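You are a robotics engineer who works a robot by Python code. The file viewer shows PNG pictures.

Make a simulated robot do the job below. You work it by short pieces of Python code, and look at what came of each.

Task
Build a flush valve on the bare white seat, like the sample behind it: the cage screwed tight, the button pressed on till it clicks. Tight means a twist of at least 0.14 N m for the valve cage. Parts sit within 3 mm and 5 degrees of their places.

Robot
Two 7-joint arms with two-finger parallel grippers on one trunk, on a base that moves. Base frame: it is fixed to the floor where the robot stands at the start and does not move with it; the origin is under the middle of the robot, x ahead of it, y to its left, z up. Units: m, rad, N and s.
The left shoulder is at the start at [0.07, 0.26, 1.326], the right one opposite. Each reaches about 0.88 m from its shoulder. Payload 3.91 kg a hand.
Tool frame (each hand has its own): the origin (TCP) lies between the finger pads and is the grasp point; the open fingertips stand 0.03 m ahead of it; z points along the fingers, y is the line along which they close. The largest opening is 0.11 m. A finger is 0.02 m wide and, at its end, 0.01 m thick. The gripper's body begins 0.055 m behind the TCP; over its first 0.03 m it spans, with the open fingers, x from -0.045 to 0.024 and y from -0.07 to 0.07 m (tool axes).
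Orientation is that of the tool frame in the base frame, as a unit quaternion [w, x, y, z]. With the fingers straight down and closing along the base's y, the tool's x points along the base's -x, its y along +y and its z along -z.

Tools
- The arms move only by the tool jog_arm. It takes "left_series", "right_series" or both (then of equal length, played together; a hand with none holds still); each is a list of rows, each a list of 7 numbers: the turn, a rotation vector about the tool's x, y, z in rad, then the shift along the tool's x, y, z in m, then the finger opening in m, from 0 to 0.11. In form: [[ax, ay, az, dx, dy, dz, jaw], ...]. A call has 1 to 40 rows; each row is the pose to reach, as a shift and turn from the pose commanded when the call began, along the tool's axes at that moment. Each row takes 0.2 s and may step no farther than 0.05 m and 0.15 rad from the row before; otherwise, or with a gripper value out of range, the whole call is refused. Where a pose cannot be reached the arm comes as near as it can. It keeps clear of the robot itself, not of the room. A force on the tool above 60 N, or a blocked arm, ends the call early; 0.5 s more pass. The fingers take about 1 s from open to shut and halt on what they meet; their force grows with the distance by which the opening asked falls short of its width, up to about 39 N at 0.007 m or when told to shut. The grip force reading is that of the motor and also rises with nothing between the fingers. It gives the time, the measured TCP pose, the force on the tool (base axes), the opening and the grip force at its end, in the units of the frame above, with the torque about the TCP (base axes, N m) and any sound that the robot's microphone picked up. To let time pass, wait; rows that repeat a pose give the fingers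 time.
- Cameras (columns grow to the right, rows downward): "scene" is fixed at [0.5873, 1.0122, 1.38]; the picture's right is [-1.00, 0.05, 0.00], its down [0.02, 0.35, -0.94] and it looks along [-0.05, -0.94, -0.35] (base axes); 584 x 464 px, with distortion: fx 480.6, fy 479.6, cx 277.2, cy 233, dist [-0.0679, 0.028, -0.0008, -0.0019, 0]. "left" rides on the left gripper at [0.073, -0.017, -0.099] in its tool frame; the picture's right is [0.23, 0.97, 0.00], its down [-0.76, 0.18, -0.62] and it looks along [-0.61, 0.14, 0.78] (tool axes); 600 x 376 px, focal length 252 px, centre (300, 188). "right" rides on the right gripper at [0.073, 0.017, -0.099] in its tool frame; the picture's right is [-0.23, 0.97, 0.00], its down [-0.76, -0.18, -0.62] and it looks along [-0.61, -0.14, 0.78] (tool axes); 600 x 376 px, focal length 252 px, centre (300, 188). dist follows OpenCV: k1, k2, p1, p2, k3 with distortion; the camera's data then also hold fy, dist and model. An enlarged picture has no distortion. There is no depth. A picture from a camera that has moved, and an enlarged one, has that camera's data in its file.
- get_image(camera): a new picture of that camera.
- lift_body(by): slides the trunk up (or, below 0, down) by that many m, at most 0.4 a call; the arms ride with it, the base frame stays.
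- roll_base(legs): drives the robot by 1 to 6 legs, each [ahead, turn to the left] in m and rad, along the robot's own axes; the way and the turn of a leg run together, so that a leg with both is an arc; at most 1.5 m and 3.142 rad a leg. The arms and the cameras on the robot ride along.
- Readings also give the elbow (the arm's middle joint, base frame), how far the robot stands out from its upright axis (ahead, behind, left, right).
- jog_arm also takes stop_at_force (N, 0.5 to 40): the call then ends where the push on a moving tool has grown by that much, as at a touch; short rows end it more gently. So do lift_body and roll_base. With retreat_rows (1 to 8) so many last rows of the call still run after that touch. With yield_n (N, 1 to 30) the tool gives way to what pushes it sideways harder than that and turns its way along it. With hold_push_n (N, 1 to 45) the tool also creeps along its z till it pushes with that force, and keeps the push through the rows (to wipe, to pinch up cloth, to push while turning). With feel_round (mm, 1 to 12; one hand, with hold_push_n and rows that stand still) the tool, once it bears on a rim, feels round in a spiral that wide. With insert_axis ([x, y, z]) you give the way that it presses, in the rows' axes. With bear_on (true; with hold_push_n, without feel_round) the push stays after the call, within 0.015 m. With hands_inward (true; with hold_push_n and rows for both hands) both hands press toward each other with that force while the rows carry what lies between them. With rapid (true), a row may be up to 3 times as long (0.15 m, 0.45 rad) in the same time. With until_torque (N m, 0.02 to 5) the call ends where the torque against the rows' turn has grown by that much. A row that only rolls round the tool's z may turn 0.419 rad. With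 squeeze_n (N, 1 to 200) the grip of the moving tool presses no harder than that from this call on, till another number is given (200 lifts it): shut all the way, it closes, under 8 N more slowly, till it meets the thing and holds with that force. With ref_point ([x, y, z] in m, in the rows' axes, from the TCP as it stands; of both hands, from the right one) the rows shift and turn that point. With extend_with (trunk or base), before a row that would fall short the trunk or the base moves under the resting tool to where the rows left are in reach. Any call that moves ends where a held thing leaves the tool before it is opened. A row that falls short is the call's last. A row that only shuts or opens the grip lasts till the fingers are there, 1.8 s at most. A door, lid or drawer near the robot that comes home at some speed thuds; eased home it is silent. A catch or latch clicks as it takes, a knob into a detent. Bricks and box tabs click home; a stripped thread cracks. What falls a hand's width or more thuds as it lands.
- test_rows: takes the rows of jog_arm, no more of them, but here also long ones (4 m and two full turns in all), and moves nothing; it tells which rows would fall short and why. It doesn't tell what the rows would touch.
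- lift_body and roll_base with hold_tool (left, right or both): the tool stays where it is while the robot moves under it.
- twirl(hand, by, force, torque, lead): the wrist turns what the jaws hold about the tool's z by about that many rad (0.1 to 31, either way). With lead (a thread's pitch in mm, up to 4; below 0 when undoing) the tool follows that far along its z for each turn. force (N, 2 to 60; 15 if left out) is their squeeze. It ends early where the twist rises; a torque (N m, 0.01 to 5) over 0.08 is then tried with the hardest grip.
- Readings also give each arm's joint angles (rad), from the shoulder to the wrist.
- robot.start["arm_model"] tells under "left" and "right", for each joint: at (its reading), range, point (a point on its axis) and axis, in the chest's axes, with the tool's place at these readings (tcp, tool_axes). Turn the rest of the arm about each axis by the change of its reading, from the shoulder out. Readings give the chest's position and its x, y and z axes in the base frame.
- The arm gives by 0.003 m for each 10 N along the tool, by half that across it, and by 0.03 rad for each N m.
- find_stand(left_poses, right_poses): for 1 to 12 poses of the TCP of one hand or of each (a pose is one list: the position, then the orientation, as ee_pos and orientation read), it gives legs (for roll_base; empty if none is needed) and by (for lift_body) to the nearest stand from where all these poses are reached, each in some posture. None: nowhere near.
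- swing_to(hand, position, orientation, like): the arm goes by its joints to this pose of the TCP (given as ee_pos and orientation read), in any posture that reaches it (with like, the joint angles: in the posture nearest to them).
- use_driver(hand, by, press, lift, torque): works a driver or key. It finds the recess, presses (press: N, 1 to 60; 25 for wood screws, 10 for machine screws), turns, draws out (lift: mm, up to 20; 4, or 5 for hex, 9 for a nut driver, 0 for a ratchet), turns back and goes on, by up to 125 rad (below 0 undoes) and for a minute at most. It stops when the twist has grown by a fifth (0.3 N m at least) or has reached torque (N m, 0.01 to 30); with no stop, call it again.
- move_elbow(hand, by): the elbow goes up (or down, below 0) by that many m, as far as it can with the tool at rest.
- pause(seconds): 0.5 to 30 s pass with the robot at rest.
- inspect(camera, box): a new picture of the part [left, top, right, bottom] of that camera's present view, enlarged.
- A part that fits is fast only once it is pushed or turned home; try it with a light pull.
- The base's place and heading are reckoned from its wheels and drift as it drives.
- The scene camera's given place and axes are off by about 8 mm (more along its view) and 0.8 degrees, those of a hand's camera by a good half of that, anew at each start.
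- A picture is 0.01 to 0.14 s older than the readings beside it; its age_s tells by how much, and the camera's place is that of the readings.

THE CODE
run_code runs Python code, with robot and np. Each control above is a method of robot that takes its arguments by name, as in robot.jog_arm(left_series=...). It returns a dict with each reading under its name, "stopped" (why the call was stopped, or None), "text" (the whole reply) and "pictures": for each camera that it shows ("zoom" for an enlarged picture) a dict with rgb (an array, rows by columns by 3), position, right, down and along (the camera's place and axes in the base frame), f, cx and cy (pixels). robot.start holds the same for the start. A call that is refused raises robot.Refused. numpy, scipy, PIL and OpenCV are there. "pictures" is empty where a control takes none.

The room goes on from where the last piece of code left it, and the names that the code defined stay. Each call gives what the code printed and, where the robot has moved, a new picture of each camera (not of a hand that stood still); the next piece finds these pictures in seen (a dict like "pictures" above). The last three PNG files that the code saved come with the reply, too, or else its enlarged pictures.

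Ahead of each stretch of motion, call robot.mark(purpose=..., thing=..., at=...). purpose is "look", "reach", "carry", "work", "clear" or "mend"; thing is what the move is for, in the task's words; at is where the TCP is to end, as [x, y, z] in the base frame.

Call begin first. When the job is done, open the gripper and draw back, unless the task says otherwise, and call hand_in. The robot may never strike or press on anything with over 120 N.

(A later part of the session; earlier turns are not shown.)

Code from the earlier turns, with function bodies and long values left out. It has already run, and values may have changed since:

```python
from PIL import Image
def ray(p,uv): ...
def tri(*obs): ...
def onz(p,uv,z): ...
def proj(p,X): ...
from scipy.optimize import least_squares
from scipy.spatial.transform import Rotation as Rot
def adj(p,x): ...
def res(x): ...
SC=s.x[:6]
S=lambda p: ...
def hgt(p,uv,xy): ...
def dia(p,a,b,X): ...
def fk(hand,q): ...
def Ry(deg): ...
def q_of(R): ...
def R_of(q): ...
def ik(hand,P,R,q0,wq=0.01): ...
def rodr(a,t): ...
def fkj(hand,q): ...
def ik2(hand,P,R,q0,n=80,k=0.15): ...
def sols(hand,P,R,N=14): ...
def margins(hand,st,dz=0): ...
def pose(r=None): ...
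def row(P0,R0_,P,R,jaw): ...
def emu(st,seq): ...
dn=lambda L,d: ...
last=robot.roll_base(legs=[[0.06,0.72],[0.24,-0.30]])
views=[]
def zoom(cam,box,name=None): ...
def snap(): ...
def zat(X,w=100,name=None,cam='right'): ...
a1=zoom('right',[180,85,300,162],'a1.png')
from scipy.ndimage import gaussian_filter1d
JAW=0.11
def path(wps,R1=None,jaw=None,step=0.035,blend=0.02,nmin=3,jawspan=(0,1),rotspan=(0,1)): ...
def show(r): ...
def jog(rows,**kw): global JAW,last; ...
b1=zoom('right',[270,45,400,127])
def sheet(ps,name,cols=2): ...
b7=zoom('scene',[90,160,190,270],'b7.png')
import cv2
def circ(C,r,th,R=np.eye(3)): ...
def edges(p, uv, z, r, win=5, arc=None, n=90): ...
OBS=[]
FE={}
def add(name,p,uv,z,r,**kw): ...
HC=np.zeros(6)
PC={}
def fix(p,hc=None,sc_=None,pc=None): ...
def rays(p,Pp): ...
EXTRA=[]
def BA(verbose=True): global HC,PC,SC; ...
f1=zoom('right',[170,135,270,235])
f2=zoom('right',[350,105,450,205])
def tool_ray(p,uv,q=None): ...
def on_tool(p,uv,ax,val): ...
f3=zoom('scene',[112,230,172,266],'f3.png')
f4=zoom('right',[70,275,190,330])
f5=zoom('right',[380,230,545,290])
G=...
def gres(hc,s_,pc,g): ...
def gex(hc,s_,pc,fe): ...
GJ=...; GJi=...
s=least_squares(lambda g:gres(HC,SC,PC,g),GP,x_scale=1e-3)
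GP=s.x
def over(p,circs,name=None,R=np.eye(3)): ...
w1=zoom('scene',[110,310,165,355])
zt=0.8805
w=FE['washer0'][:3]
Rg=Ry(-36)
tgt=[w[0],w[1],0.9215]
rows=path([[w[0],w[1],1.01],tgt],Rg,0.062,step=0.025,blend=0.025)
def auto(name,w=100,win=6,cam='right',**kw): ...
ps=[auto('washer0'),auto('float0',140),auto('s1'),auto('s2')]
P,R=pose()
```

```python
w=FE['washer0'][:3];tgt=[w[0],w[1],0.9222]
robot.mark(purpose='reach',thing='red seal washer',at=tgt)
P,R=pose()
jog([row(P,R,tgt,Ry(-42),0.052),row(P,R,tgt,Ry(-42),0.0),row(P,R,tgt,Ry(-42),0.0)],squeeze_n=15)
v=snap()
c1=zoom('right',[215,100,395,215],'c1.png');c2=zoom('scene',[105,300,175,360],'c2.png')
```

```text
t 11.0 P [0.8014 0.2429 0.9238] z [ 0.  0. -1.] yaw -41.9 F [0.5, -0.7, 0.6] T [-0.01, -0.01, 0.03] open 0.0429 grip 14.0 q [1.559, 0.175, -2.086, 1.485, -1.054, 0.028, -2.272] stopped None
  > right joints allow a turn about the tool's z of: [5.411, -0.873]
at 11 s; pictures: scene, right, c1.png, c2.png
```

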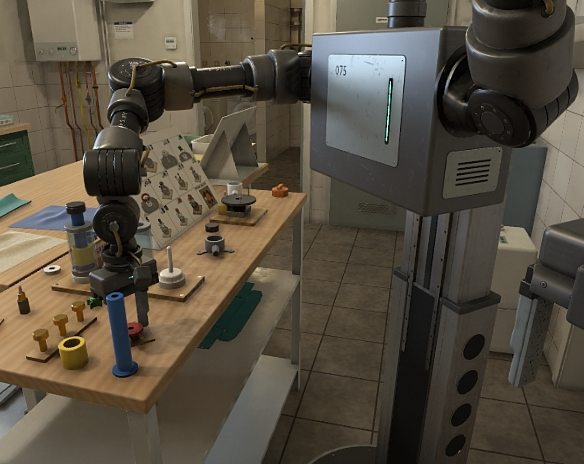

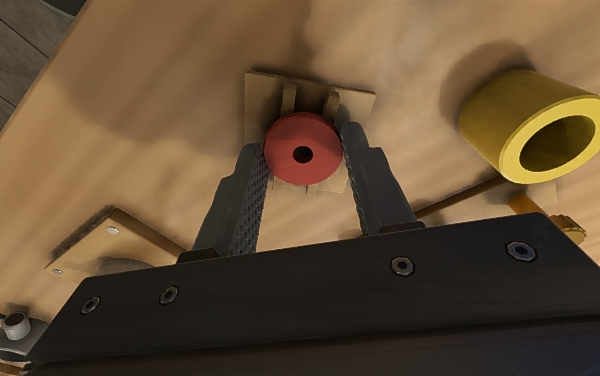

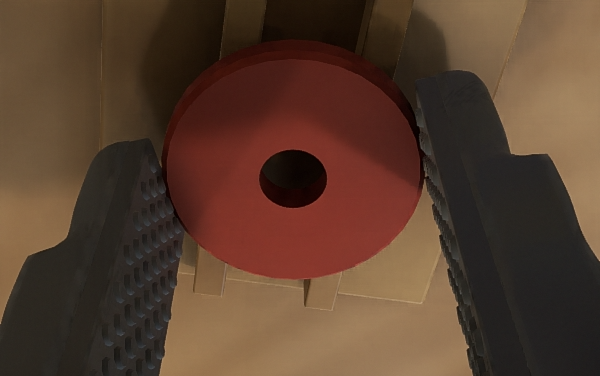

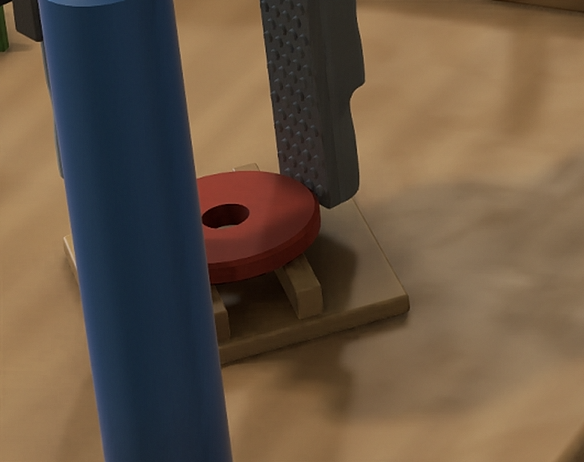

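```python
ps=[auto('float0',140,win=10),auto('s1',win=8),auto('s2',win=8)]
BA(['pin']);print(PC)
def inhand(p,uv,z,r,**kw):
    q=fix(p);Pp,C,rr,fr=edges(q,uv,z,r,**kw);P,R=p['tcp'];d=PC.get(p['stop'],np.zeros(6)) if p['cam']=='right' else np.zeros(6)
    q0=fix(p,pc={});Pp,C0,rr,fr=edges(q0,uv,z,r,**kw)
    print('world',C,'tool',R.T@(C0-P),'r %.5f inl %.2f'%(rr,fr));return C,R.T@(C0-P),rr
inhand(c1,(293,178),0.8998,.0056)
CMD=[np.array([0.8017,0.2413,0.9236]),Ry(-42)]
def path(wps,R1=None,jaw=None,step=0.035,blend=0.02,nmin=3,jawspan=(0,1),rotspan=(0,1)):
    P0,Rc=CMD;W=np.array([P0]+[np.array(w,float) for w in wps])
    s=np.r_[0,np.cumsum(np.linalg.norm(np.diff(W,axis=0),axis=1))];L=max(s[-1],1e-6)
    ss=np.linspace(0,L,400);X=np.stack([np.interp(ss,s,W[:,k]) for k in range(3)],1)
    if len(wps)>1:
        E=np.r_[2*X[0]-X[:0:-1],X,2*X[-1]-X[-2::-1]];X=gaussian_filter1d(E,min(90,blend/L*400),axis=0)[399:799]
    R1=Rc if R1 is None else R1;rv=Rot.from_matrix(Rc.T@R1).as_rotvec()
    n=max(nmin,int(np.ceil(1.5*L/step)),int(np.ceil(1.5*np.linalg.norm(rv)/0.13/(rotspan[1]-rotspan[0]))))
    jaw=JAW if jaw is None else jaw;rows=[]
    for i in range(1,n+1):
        t=i/n;u=3*t*t-2*t**3;P=[np.interp(u,np.linspace(0,1,400),X[:,k]) for k in range(3)]
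        fr=lambda sp:np.clip((u-sp[0])/(sp[1]-sp[0]),0,1)
        rows.append(row(P0,Rc,P,Rc@Rot.from_rotvec(rv*fr(rotspan)).as_matrix(),JAW+(jaw-JAW)*fr(jawspan)))
    return rows
def jog(rows,**kw):
    global last,JAW
    last=robot.jog_arm(right_series=rows,**kw);JAW=rows[-1][6];show(last)
    e=np.array(rows[-1]);CMD[0]=CMD[0]+CMD[1]@e[3:6];CMD[1]=CMD[1]@Rot.from_rotvec(e[:3]).as_matrix()
    P,R=pose();print('  err mm',((P-CMD[0])*1e3).round(1),'mrad',(Rot.from_matrix(R@CMD[1].T).as_rotvec()*1e3).round(0))
    if last['stopped'] or 'hold_push_n' in kw or 'yield_n' in kw: CMD[:]=[P,R]
    return last
pin=FE['pin'][:3];tgt=[pin[0],pin[1],pin[2]+0.030+0.012]
robot.mark(purpose='carry',thing='red seal washer',at=tgt)
rows=path([[0.800,0.238,0.99],[0.775,0.14,1.05],[pin[0],pin[1],1.05],tgt],Ry(-42),0.0,step=0.035,blend=0.02);print(len(rows))
jog(rows)
v=snap()
c1=zoom('right',[200,40,400,215],'c1.png');c2=zoom('scene',[135,215,205,285],'c2.png')
```

```text
float0 right [0.8884 0.3249 0.921 ] r 0.0148 inl 1.00
s1 right [0.724  0.1029 0.8933] r 0.0038 inl 0.79
s2 right [0.6939 0.0141 0.8931] r 0.0040 inl 0.77
  off th1 right 0 0.26
cost 31.6 HC [-0.0034 -0.0025  0.0053  0.0054 -0.      0.0057] +- [0.0004 0.0002 0.0008 0.0007 0.0014 0.0012] 
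SC [-0.0049  0.0013 -0.0035  0.0114 -0.0012 -0.0133]
pin [0.7544 0.0474 0.9804 0.003 ] [0.0004 0.0004 0.0009]
{0: array([-0.0002,  0.0002, -0.0003,  0.0014,  0.0013, -0.0006]), 1: array([-0.    ,  0.    ,  0.0004, -0.0002,  0.0002, -0.0001]), 2: array([-0.0002, -0.    ,  0.0002, -0.0007,  0.0002,  0.0006]), 3: array([ 0.0009, -0.0001, -0.0004, -0.0007, -0.0002,  0.0011])}
world [0.802  0.2418 0.8998] tool [-0.0005 -0.001   0.024 ] r 0.00563 inl 1.00
14
t 14.2 P [0.755  0.0469 1.0229] z [ 0.  0. -1.] yaw -41.9 F [-0.4, 0.0, -0.2] T [0.01, 0.03, -0.02] open 0.0429 grip 14.6 q [1.791, 0.714, -2.068, 2.215, -1.19, -0.075, -2.149] stopped None
  > right joints allow a turn about the tool's z of: [5.061, -0.873]
  err mm [ 0.6 -0.5  0.5] mrad [0. 0. 1.]
at 14 s; pictures: scene, right, c1.png, c2.png
```

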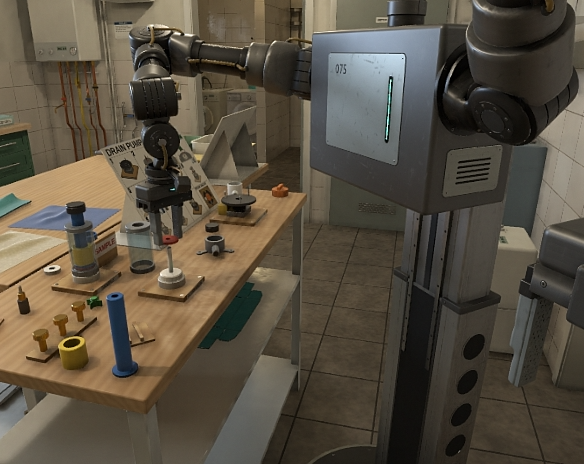

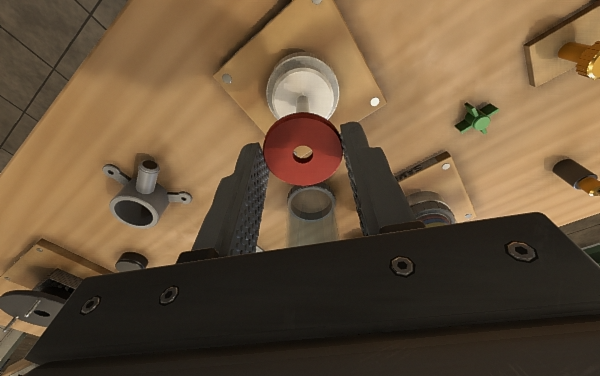

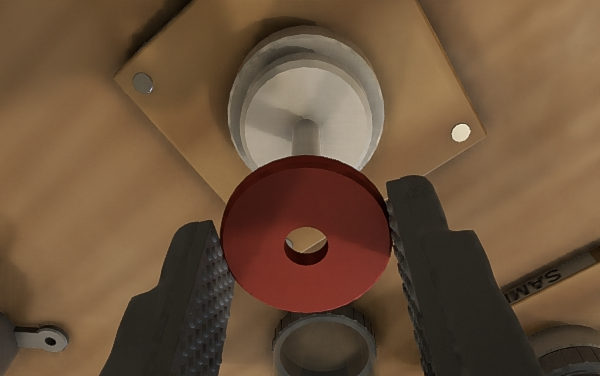

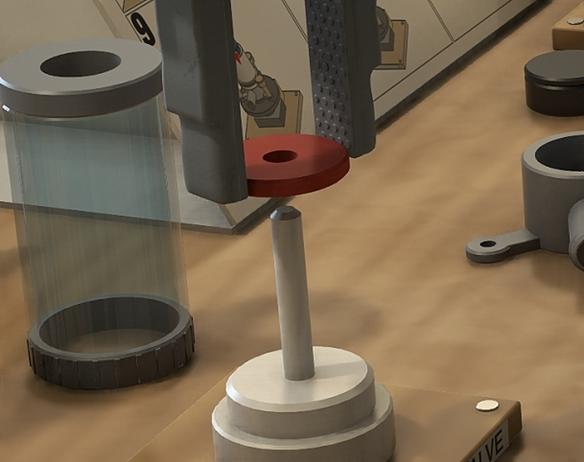

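```python
FE['boss']=np.array([pin[0],pin[1],0.9205,0.0225])
ps=[auto('s2',win=8),auto('s3',win=8),auto('boss',120,win=4,arc=(130,410))]
d1=zoom('scene',[135,255,205,305]);uv=proj(fix(d1),FE['boss'][:3]);add('boss',d1,uv,0.9205,0.0225,win=3)
P,R=pose();FE['washer1']=np.r_[P+R@[-0.0005,-0.001,0.024],0.0056]
ps.append(auto('washer1',win=8))
d2=zoom('scene',[150,226,190,258]);add('washer1',d2,proj(fix(d2),FE['washer1'][:3]),FE['washer1'][2],0.0056,win=5)
BA(['pin','boss','washer1']);print(PC[len(views)-1])
inhand(ps[3],proj(fix(ps[3]),FE['washer1'][:3]),FE['washer1'][2],.0056)
b=FE['boss'];pin=FE['pin'][:3]
sheet([over(ps[2],[(b[:3],b[3]),(b[:3],.005)]),over(d1,[(b[:3],b[3]),(b[:3],.005)]),over(ps[3],[(np.r_[pin[:2],FE['washer1'][2]],.005)]),over(d2,[(np.r_[pin[:2],FE['washer1'][2]],.005),(pin,.003),(pin-[0,0,.002],.005)])],'o.png')
```

```text
s2 right [0.696  0.0218 0.8933] r 0.0039 inl 0.96
s3 right [0.8155 0.0806 0.8934] r 0.0038 inl 1.00
boss right [0.7556 0.0509 0.9205] r 0.0229 inl 0.96
boss scene [0.7775 0.0123 0.9205] r 0.0233 inl 0.91
washer1 right [0.7563 0.0487 0.9989] r 0.0059 inl 1.00
washer1 scene [0.7789 0.0063 0.9989] r 0.0059 inl 0.99
  off th1 right 0 0.26
cost 34.4 HC [-0.0033 -0.0025  0.0052  0.0054 -0.0004  0.0057] +- [0.0004 0.0001 0.0008 0.0007 0.0013 0.0011] 
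SC [-0.005   0.0018 -0.0035  0.011  -0.0011 -0.0132]
boss [0.7544 0.0473 0.9206 0.0223] [0.0003 0.0004 0.0008]
pin [0.7544 0.0474 0.9806 0.003 ] [0.0004 0.0004 0.0008]
washer1 [0.7546 0.0464 0.9988 0.0056] [0.0003 0.0004 0.0009]
[-0.      0.0001 -0.0001  0.0003 -0.0002  0.0002]
world [0.7546 0.0464 0.9988] tool [-0.0002 -0.0007  0.0241] r 0.00565 inl 1.00
at 14 s; pictures: o.png
```

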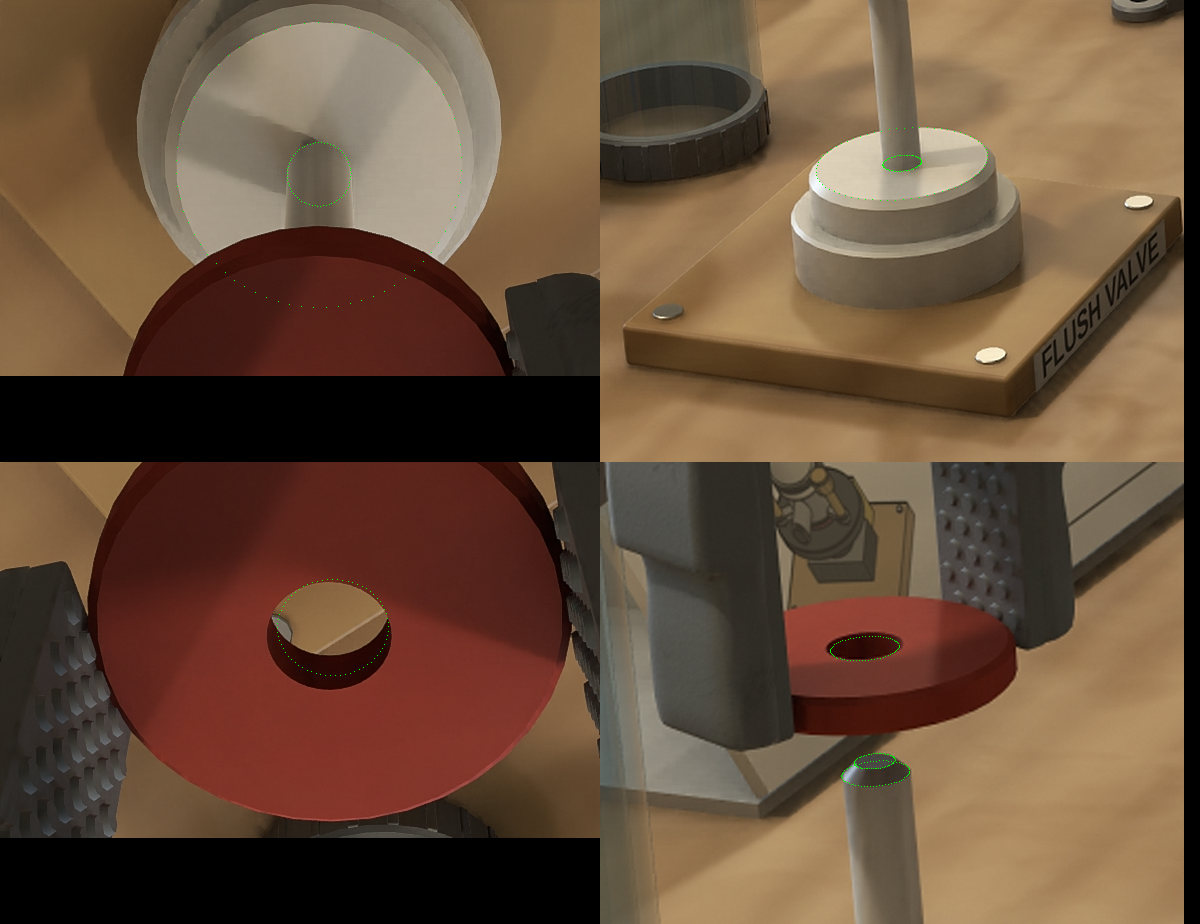

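```python
tgt=[0.7543,0.0483,0.9512]
robot.mark(purpose='carry',thing='red seal washer',at=tgt)
rows=path([[0.7543,0.0483,1.016],tgt],Ry(-42),0.0,step=0.007,blend=0.002);print(len(rows))
jog(rows,stop_at_force=4)
v=snap()
c1=zoom('right',[200,70,400,245],'c1.png');c2=zoom('scene',[135,235,205,305],'c2.png')
```

```text
16
t 16.0 P [0.7553 0.0472 1.0097] z [-0.0019  0.0007 -1.    ] yaw -41.9 F [0.3, 0.4, -0.3] T [0.0, 0.01, -0.02] open 0.0429 grip 14.7 q [1.754, 0.707, -2.072, 2.192, -1.18, -0.103, -2.164] stopped stopped in row 6 (right hand): the force on the tool changed by as much as was asked; the commanded pose now lies on the row's line, as far along as the tool got
  > right joints allow a turn about the tool's z of: [5.061, -0.698]
  > stopped in row 6 (right hand): the force on the tool changed by as much as was asked; the commanded pose now lies on the row's line, as far along as the tool got
  err mm [ 1.  -1.1 58.5] mrad [1. 2. 1.]
at 16 s; pictures: scene, right, c1.png, c2.png
```

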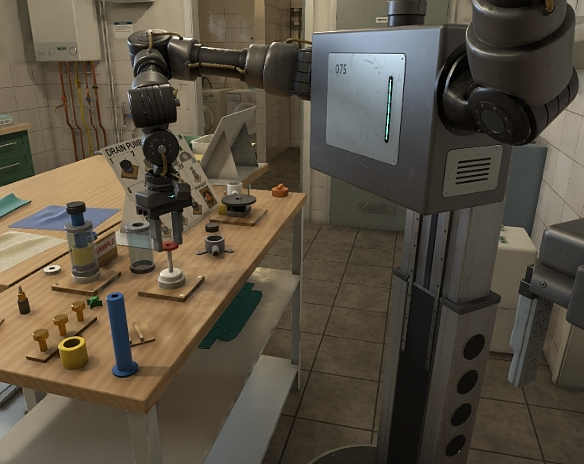

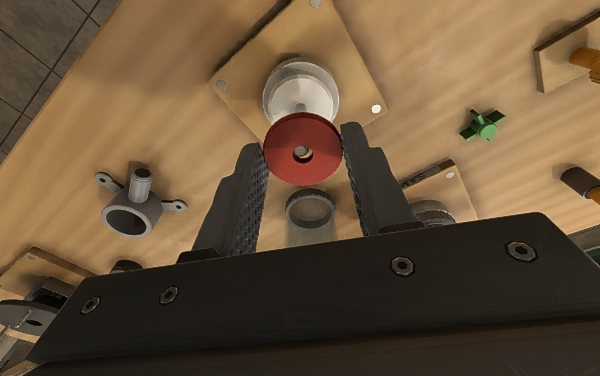

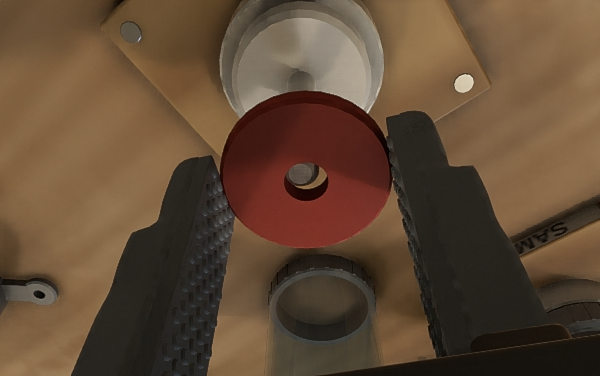

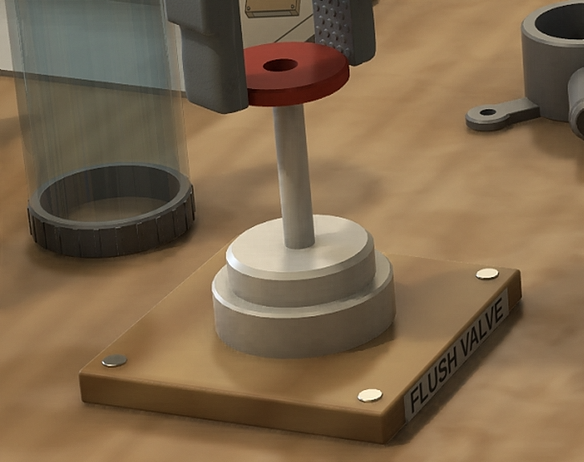

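```python
ps=[auto('s2',win=10),auto('s3',win=10),auto('s1',win=10),auto('boss',120,win=8,arc=(150,390))]
P,R=pose();FE['washer2']=np.r_[P+R@[-0.0002,-0.0007,0.0241],0.0056]
e1=auto('washer2',win=8)
d2=zoom('scene',[150,226,190,258]);add('washer2',d2,proj(fix(d2),FE['washer2'][:3]),FE['washer2'][2],0.0056,win=10)
import inspect as _i
print('pin in this view',onz(fix(c1),(301.5,174),pin[2]))
for n,p,Pp in OBS[-6:]:
    q=fix(p);X=np.array([onz(q,u,FE[n][2]) for u in Pp]);s=least_squares(lambda x:np.linalg.norm(X[:,:2]-x[:2],axis=1)-x[2],FE[n][[0,1,3]]);print(n,p['cam'],((s.x-FE[n][[0,1,3]])*1e3).round(2))
sheet([over(e1,[(pin,.003)]),over(d2,[(np.r_[pin[:2],FE['washer2'][2]],.005)])],'o.png')
```

```text
s2 right [0.6962 0.022  0.8935] r 0.0039 inl 0.93
s3 right [0.8156 0.0808 0.8935] r 0.0038 inl 1.00
s1 right [0.7261 0.111  0.8937] r 0.0038 inl 0.98
boss right [0.7556 0.051  0.9206] r 0.0229 inl 0.95
washer2 right [0.7567 0.0495 0.9856] r 0.0059 inl 0.57
washer2 scene [0.7793 0.0099 0.9856] r 0.0058 inl 0.99
pin in this view [0.7543 0.0475 0.9806]
s2 right [0.09 0.18 0.02]
s3 right [ 0.03  0.17 -0.05]
s1 right [ 0.07  0.21 -0.03]
boss right [-0.13  0.16 -0.03]
washer2 right [0.02 0.67 0.08]
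washer2 scene [ 0.29  2.39 -0.04]
at 16 s; pictures: o.png
```

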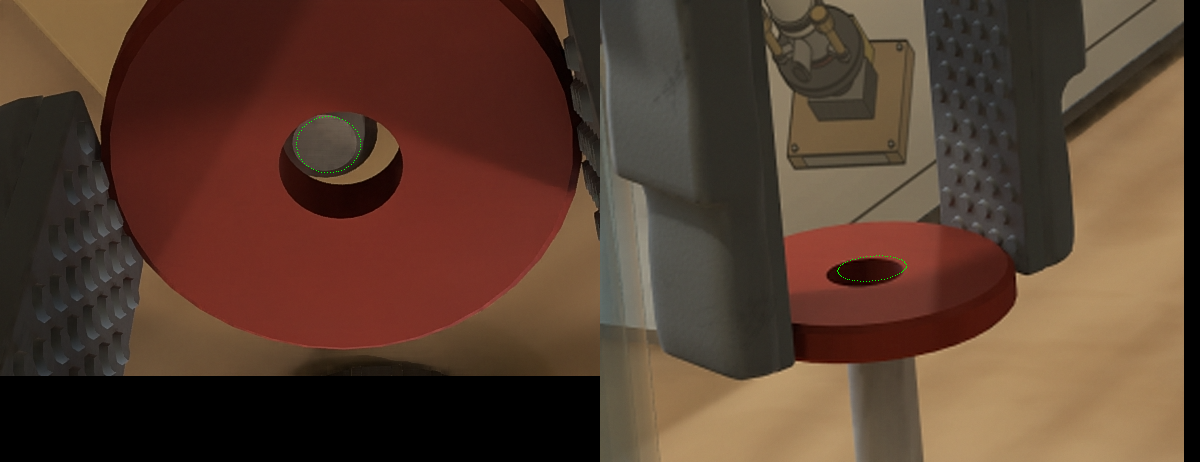

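```python
OBS[:]=[o for o in OBS if o[0]!='washer2']
CMD[:]=[np.array([0.7543,0.0483,1.0095]),Ry(-42)]
def jog(rows,**kw):
    global last,JAW
    last=robot.jog_arm(right_series=rows,**kw);JAW=rows[-1][6];show(last);P,R=pose();e=np.array(rows[-1])
    if last['stopped']:
        A=np.r_[np.zeros((1,7)),np.array(rows)];tt=np.linspace(0,len(rows),len(rows)*50+1);A=np.stack([np.interp(tt,np.arange(len(A)),A[:,k]) for k in range(7)],1)
        m=np.array(row(CMD[0],CMD[1],P,R,0));e=A[(np.linalg.norm(A[:,3:6]-m[3:6],axis=1)+0.05*np.linalg.norm(A[:,:3]-m[:3],axis=1)).argmin()]
    CMD[0]=CMD[0]+CMD[1]@e[3:6];CMD[1]=CMD[1]@Rot.from_rotvec(e[:3]).as_matrix()
    if 'hold_push_n' in kw: CMD[0][2]=P[2]
    print('  cmd',CMD[0],'err mm',((P-CMD[0])*1e3).round(1),'mrad',(Rot.from_matrix(R@CMD[1].T).as_rotvec()*1e3).round(0))
    return last
tgt=[0.7535,0.0477,0.9515]
robot.mark(purpose='carry',thing='red seal washer',at=tgt)
rows=[row(*CMD,[tgt[0],tgt[1],z],Ry(-42),0.0) for z in [1.0093,1.0087,1.0077,1.0063,1.004,1.0,0.995,0.99,0.985,0.98,0.975,0.97,0.965,0.96,0.956,0.9535,0.952,0.9515]]
jog(rows,stop_at_force=7)
v=snap()
c1=zoom('right',[200,70,400,245],'c1.png');c2=zoom('scene',[135,235,205,305],'c2.png')
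```

```text
t 19.9 P [0.7541 0.0476 0.9509] z [ 0.  0. -1.] yaw -41.9 F [0.3, -0.5, 1.1] T [-0.05, 0.03, -0.01] open 0.0429 grip 14.1 q [1.609, 0.689, -2.096, 2.101, -1.115, -0.223, -2.241] stopped None
  > right joints allow a turn about the tool's z of: [5.236, -0.698]
  cmd [0.7535 0.0477 0.9515] err mm [ 0.6 -0.1 -0.6] mrad [0. 0. 1.]
at 20 s; pictures: scene, right, c1.png, c2.png
```

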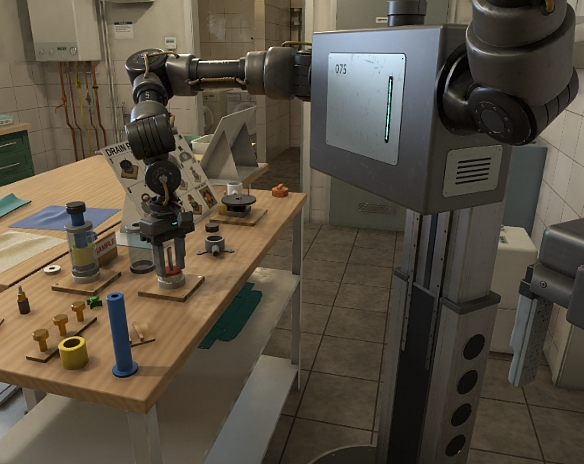

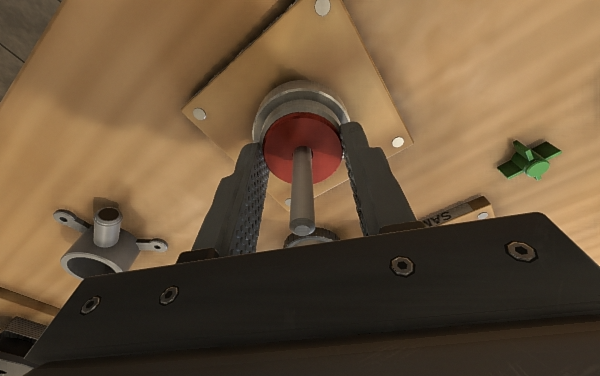

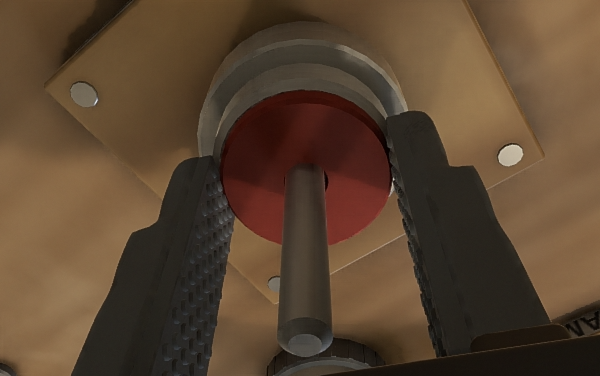

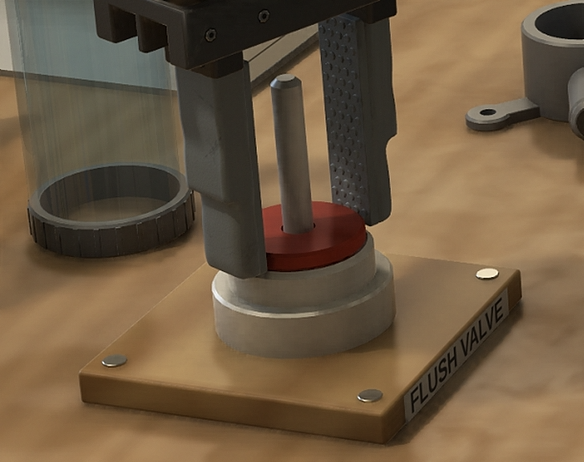

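```python
ps=[auto('s2',win=10),auto('s3',win=10),auto('s1',win=10),auto('pin',win=6)]
BA(['pin','boss','tube0','float0'])
robot.mark(purpose='clear',thing='red seal washer',at=[0.7535,0.0477,0.9515])
jog([row(*CMD,CMD[0],CMD[1],0.056)])
tb=FE['tube0'][:3];tgt=[tb[0],tb[1],1.003]
robot.mark(purpose='reach',thing='blue tube',at=tgt)
rows=path([[0.7535,0.0477,1.04],[tb[0]-0.005,tb[1]-0.06,1.09],[tb[0],tb[1],1.09],tgt],Ry(-42),0.05,step=0.04,blend=0.02,jawspan=(0.3,0.6));print(len(rows),robot.test_rows(right_series=rows)['text'])
jog(rows)
v=snap()
c1=zoom('right',[180,40,420,280],'c1.png');c2=zoom('scene',[75,265,175,385],'c2.png')
```

```text
s2 right [0.6966 0.0217 0.8935] r 0.0038 inl 0.96
s3 right [0.817  0.0808 0.8935] r 0.0038 inl 1.00
s1 right [0.7269 0.1111 0.8937] r 0.0037 inl 0.96
pin right [0.7572 0.048  0.9806] r 0.0030 inl 0.51
  off th1 right 0 0.26
cost 47.7 HC [-0.0035 -0.0025  0.0053  0.0056  0.0002  0.0055] +- [0.0004 0.0001 0.0008 0.0006 0.0012 0.001 ] 
SC [-0.0045  0.001  -0.0037  0.0113 -0.0011 -0.0135]
boss [0.7544 0.0473 0.9204 0.0223] [0.0003 0.0003 0.0008]
float0 [0.8819 0.3183 0.9213 0.0136] [0.0004 0.0004 0.0008]
pin [0.7542 0.0472 0.9803 0.0028] [0.0003 0.0003 0.0008]
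tube0 [0.792  0.3427 1.0212 0.0057] [0.0004 0.0004 0.0008]
t 20.4 P [0.7543 0.0477 0.9508] z [ 0.  0. -1.] yaw -41.9 F [0.8, 0.0, 0.2] T [0.0, 0.01, 0.03] open 0.0558 grip 0.0 q [1.607, 0.689, -2.096, 2.101, -1.115, -0.222, -2.241] stopped None
  > right joints allow a turn about the tool's z of: [5.236, -0.698]
  cmd [0.7535 0.0477 0.9515] err mm [ 0.8  0.  -0.7] mrad [0. 0. 1.]
18 every row is in reach
t 24.4 P [0.7917 0.3438 1.0022] z [ 0.0012 -0.0026 -1.    ] yaw -41.9 F [0.3, -0.3, 0.0] T [-0.03, -0.01, 0.01] open 0.0515 grip 0.0 q [1.674, -0.075, -2.037, 1.241, -1.154, 0.244, -2.251] stopped None
  > right joints allow a turn about the tool's z of: [5.411, -1.047]
  cmd [0.792  0.3427 1.003 ] err mm [-0.3  1.1 -0.8] mrad [-3. -1.  1.]
at 24 s; pictures: scene, right, c1.png, c2.png
```

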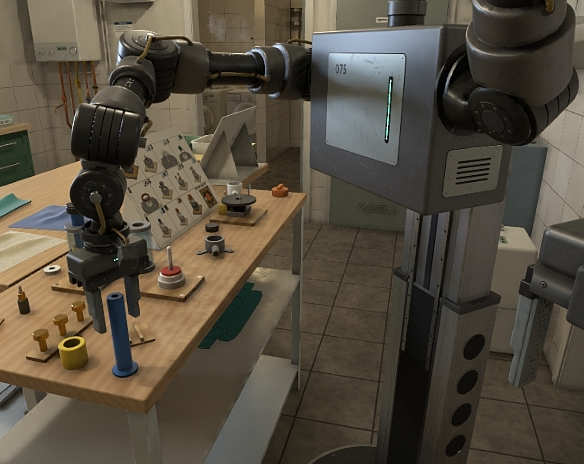

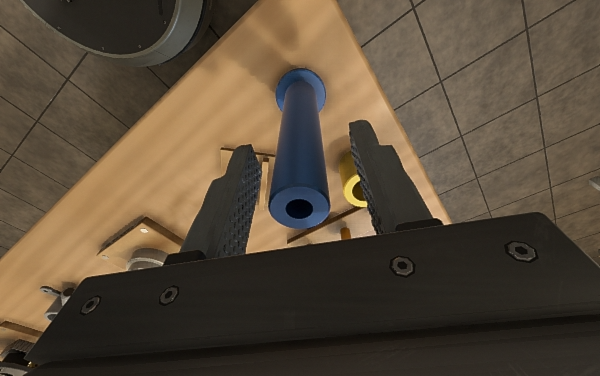

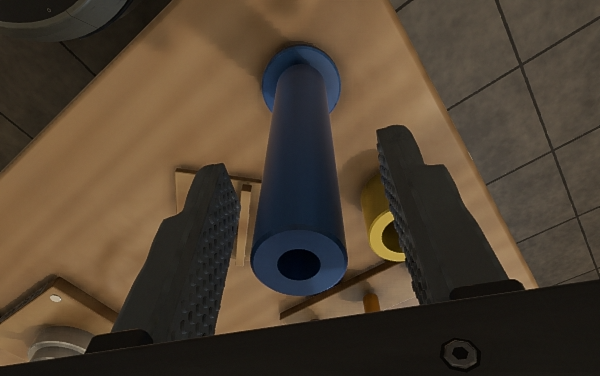

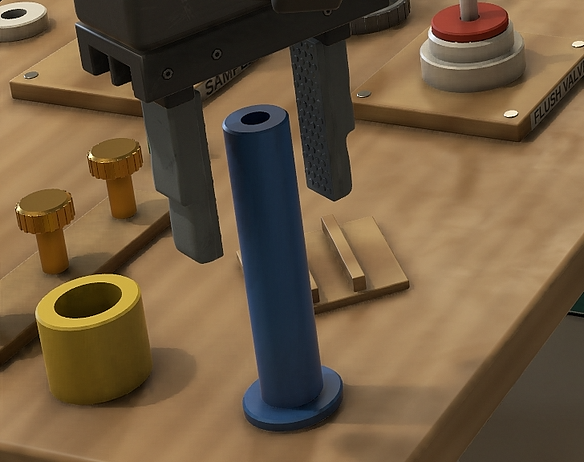

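```python
OBS[:]=[o for o in OBS if not(o[0]=='pin' and o[1]['cam']=='right')]
ps=[auto('tube0',win=10),auto('s1',win=8)]
BA(['tube0','boss']);P,R=pose();print('in tool',R.T@(FE['tube0'][:3]-P))
robot.mark(purpose='reach',thing='blue tube',at=list(CMD[0]))
jog([row(*CMD,CMD[0],CMD[1],0.0)]*2,squeeze_n=28)
v=snap()
c1=zoom('right',[250,60,350,123]);c3=zoom('right',[250,175,350,238]);c2=zoom('scene',[75,265,175,385],'c2.png')
tb=FE['tube0'][:3]
sheet([over(c1,[(np.r_[tb[:2],zt+0.0045],.021)]),over(c3,[(tb,.0057)])],'o.png')
```

```text
tube0 right [0.7939 0.3441 1.0212] r 0.0061 inl 1.00
s1 right [0.7269 0.1059 0.8935] r 0.0038 inl 0.82
  off th1 right 0 0.26
cost 42.9 HC [-0.0033 -0.0026  0.0052  0.0053 -0.0004  0.0049] +- [0.0004 0.0001 0.0008 0.0006 0.0012 0.0009] 
SC [-0.0058  0.0016 -0.0038  0.0111 -0.0015 -0.0123]
boss [0.7545 0.0474 0.9205 0.0223] [0.0003 0.0003 0.0008]
tube0 [0.7918 0.3429 1.0211 0.0057] [0.0003 0.0003 0.0008]
in tool [-0.0007 -0.0006 -0.0189]
t 26.0 P [0.7919 0.3438 1.0027] z [ 0.0012 -0.0026 -1.    ] yaw -41.9 F [-0.4, -0.1, 0.9] T [-0.01, 0.01, 0.0] open 0.0253 grip 25.5 q [1.676, -0.075, -2.037, 1.237, -1.154, 0.248, -2.251] stopped None
  > right joints allow a turn about the tool's z of: [5.411, -1.047]
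  cmd [0.792  0.3427 1.003 ] err mm [-0.1  1.1 -0.3] mrad [-3. -1.  1.]
at 26 s; pictures: scene, right, c2.png, o.png
```

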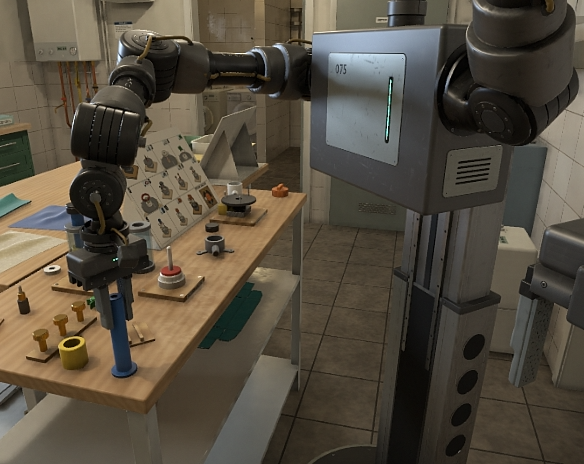

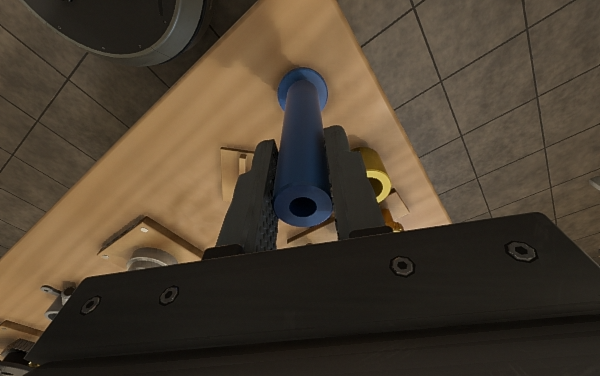

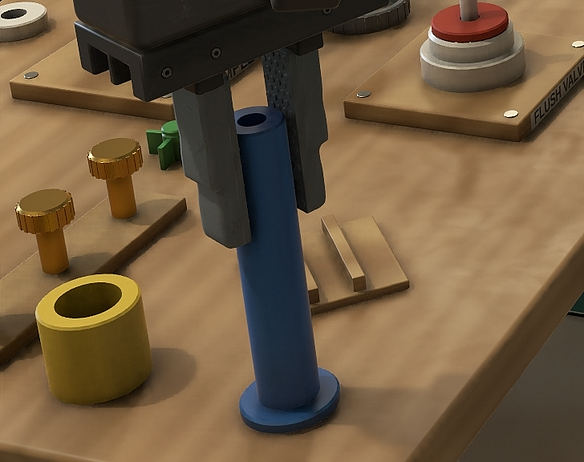

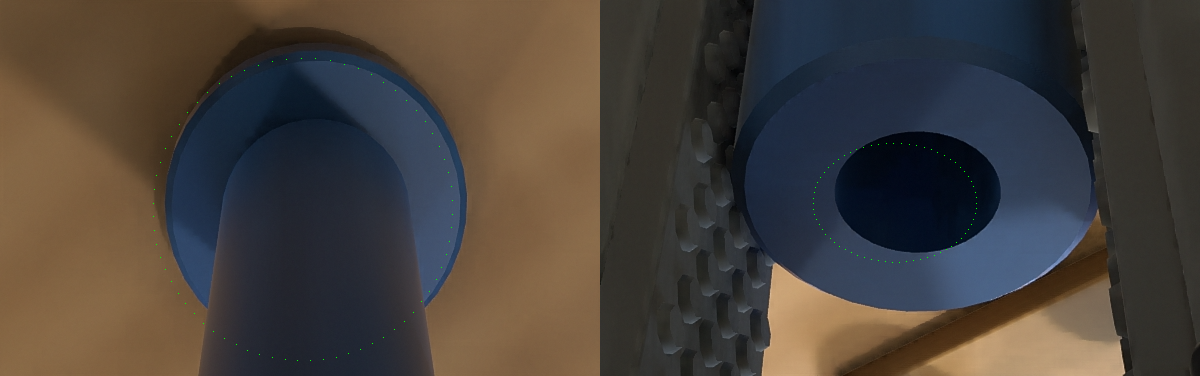

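```python
_,t_top,_=inhand(c3,(318,191),1.0211,.0057)
_,t_bot,_=inhand(c1,(316,207),zt+0.0055,.020,win=4,arc=(150,390))
bs=FE['boss'][:3];off=Ry(-42)@t_bot
tgt=[bs[0]-off[0]-0.0006,bs[1]-off[1]+0.0004,1.111]
robot.mark(purpose='carry',thing='blue tube',at=tgt)
rows=path([[0.791,0.338,1.07],[0.768,0.15,1.14],[tgt[0],tgt[1],1.14],tgt],Ry(-42),0.0,step=0.038,blend=0.02);print(len(rows))
jog(rows)
v=snap()
c1=zoom('right',[240,10,360,120],'c1.png');c2=zoom('scene',[140,215,200,275],'c2.png')
```

```text
world [0.7925 0.3446 1.0211] tool [ 0.0001  0.001  -0.0184] r 0.00573 inl 1.00
world [0.7924 0.3453 0.886 ] tool [0.0009 0.0015 0.1167] r 0.02065 inl 0.77
16
t 29.6 P [0.756  0.0435 1.1098] z [ 0.0012 -0.0026 -1.    ] yaw -41.9 F [0.5, -1.0, -1.0] T [0.0, -0.04, -0.01] open 0.0253 grip 25.5 q [2.023, 0.735, -2.032, 2.285, -1.248, 0.152, -2.096] stopped None
  > right joints allow a turn about the tool's z of: [5.061, -0.873]
  cmd [0.7536 0.0461 1.111 ] err mm [ 2.4 -2.6 -1.2] mrad [-3. -1.  1.]
at 30 s; pictures: scene, right, c1.png, c2.png
```

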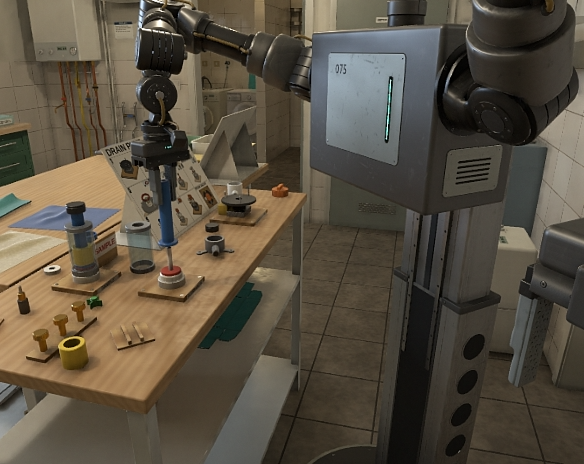

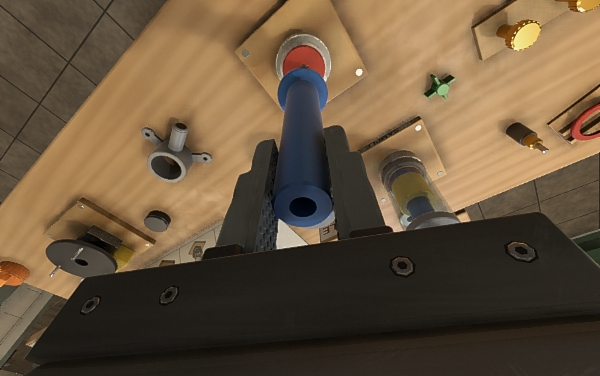

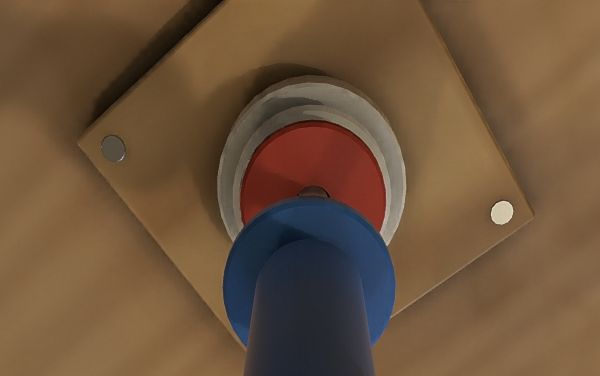

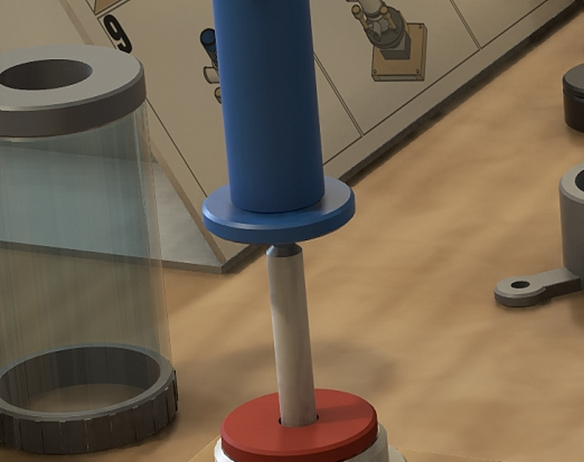

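```python
ps=[auto('s2',win=8),auto('s3',win=8)]
P,R=pose();FE['fl1']=np.r_[P+R@[0.0009,0.0015,0.1167],0.0200];FE['tt1']=np.r_[P+R@t_top,0.0057]
e1=auto('fl1',win=4,arc=(150,390));e2=zoom('right',[250,175,350,238])
d2=zoom('scene',[150,226,190,258]);add('fl1',d2,proj(fix(d2),FE['fl1'][:3]),FE['fl1'][2],0.0205,win=4,arc=(-35,205))
FE['ft1']=np.r_[FE['fl1'][:3],0.013]
add('ft1',e1,proj(fix(e1),FE['ft1'][:3]),FE['ft1'][2],0.0133,win=5,arc=(185,355));add('ft1',d2,proj(fix(d2),FE['ft1'][:3]),FE['ft1'][2],0.0134,win=4,arc=(-5,175))
BA(['boss','pin','fl1','ft1']);print(PC[len(views)-1])
tt,_,_=inhand(e2,(318,191),FE['tt1'][2],.0057)
f=FE['fl1'];g=FE['ft1'];bs=FE['boss'][:3]
sheet([over(e1,[(f[:3],f[3]),(g[:3],g[3])]),over(d2,[(f[:3],f[3]),(g[:3],g[3])]),over(e1,[(np.r_[bs[:2],f[2]],f[3])]),over(d2,[(np.r_[bs[:2],f[2]],f[3])])],'o.png')
bt1=zoom('right',[110,190,210,253])
```

```text
s2 right [0.6974 0.0243 0.8933] r 0.0039 inl 0.97
s3 right [0.8159 0.0827 0.8934] r 0.0038 inl 1.00
fl1 right [0.7579 0.0487 0.9931] r 0.0209 inl 0.67
fl1 scene [0.7797 0.0039 0.9931] r 0.0208 inl 0.76
ft1 right [0.7574 0.0489 0.9931] r 0.0134 inl 0.93
ft1 scene [0.7796 0.0044 0.9931] r 0.0132 inl 0.64
  off th1 right 0 0.26
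cost 55.0 HC [-0.0033 -0.0026  0.0053  0.0054 -0.0009  0.0047] +- [0.0004 0.0001 0.0008 0.0006 0.0011 0.0009] 
SC [-0.0061  0.0015 -0.0039  0.0108 -0.0014 -0.0117]
boss [0.7546 0.0475 0.9206 0.0223] [0.0003 0.0003 0.0008]
fl1 [0.7558 0.0441 0.9931 0.0201] [0.0003 0.0003 0.0008]
ft1 [0.7557 0.0441 0.993  0.013 ] [0.0003 0.0004 0.0008]
pin [0.7547 0.0476 0.9805 0.003 ] [0.0003 0.0004 0.0008]
[-0.0005 -0.0005 -0.0001 -0.0014  0.0004 -0.0003]
world [0.7543 0.0449 1.1282] tool [ 0.0021  0.0008 -0.0184] r 0.00564 inl 1.00
at 30 s; pictures: o.png
```

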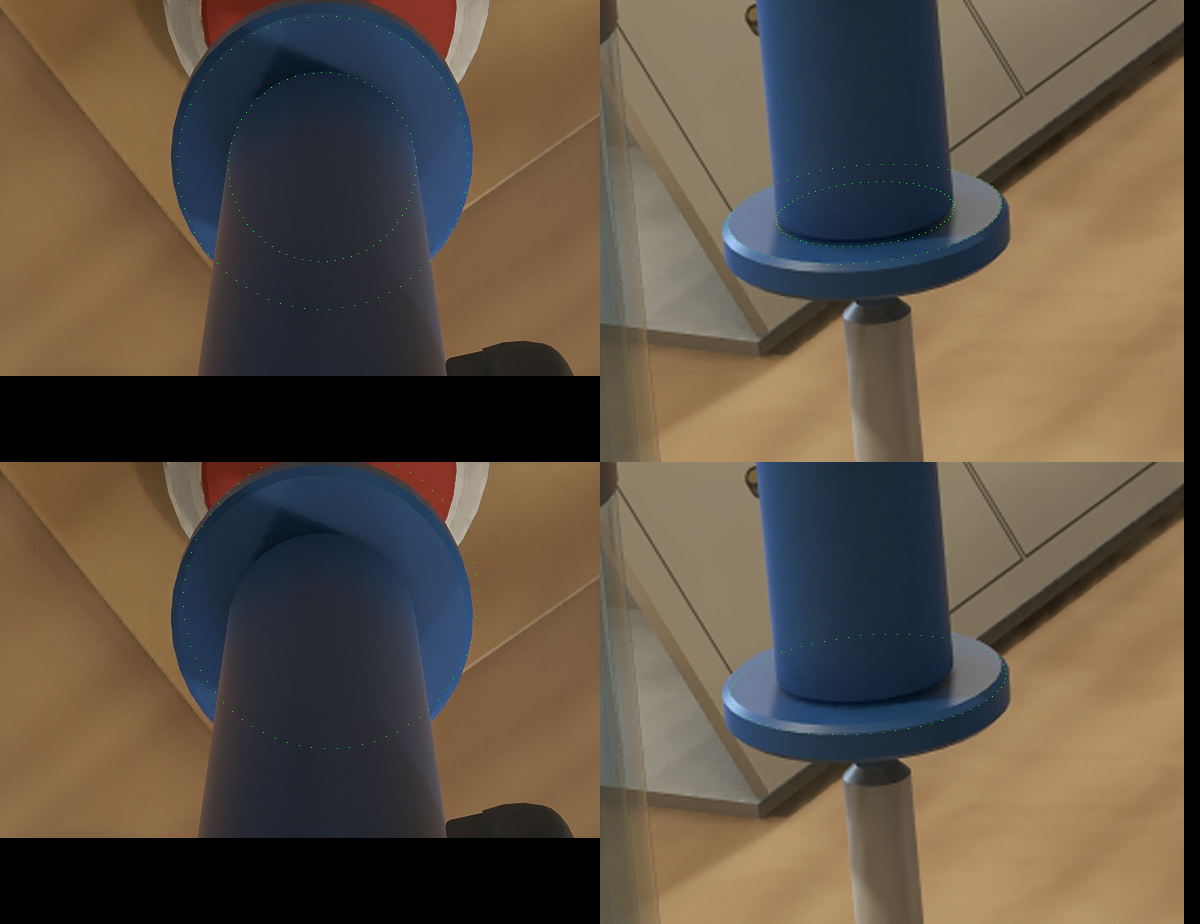

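```python
Ms=[]
for p in views:
    P,R=p['tcp'];Rc=np.stack([p['right'],p['down'],p['along']],1);Ms.append((R.T@(p['position']-P),R.T@Rc));print(Ms[-1][0],Rot.from_matrix(Ms[-1][1]).as_rotvec())
p=last['pictures'].get('right') if last['pictures'] else None
print(p and p['position'],views[-1]['position'],e2['position'])
Image.fromarray(np.hstack([c3['rgb'],e2['rgb']])).save('o.png')
```

```text
[ 0.0713  0.0166 -0.1005] [-0.4786 -0.6035  1.7226]
[ 0.0725  0.0184 -0.0983] [-0.4785 -0.6047  1.7214]
[ 0.0732  0.0199 -0.1   ] [-0.477  -0.6008  1.7228]
[ 0.0729  0.0173 -0.0997] [-0.4807 -0.6034  1.7261]
[ 0.0727  0.0176 -0.0992] [-0.4784 -0.6032  1.7262]
[ 0.074   0.0185 -0.0984] [-0.4838 -0.6021  1.7253]
[ 0.0729  0.0197 -0.0983] [-0.4809 -0.6042  1.7246]
[ 0.0727  0.0193 -0.0997] [-0.4787 -0.602   1.7246]
[ 0.0728  0.0194 -0.0997] [-0.4784 -0.603   1.7245]
[ 0.0738  0.0187 -0.0986] [-0.481  -0.6007  1.7272]
None [0.7135 0.107  1.2082] [0.7135 0.107  1.2082]
at 30 s; pictures: o.png
```

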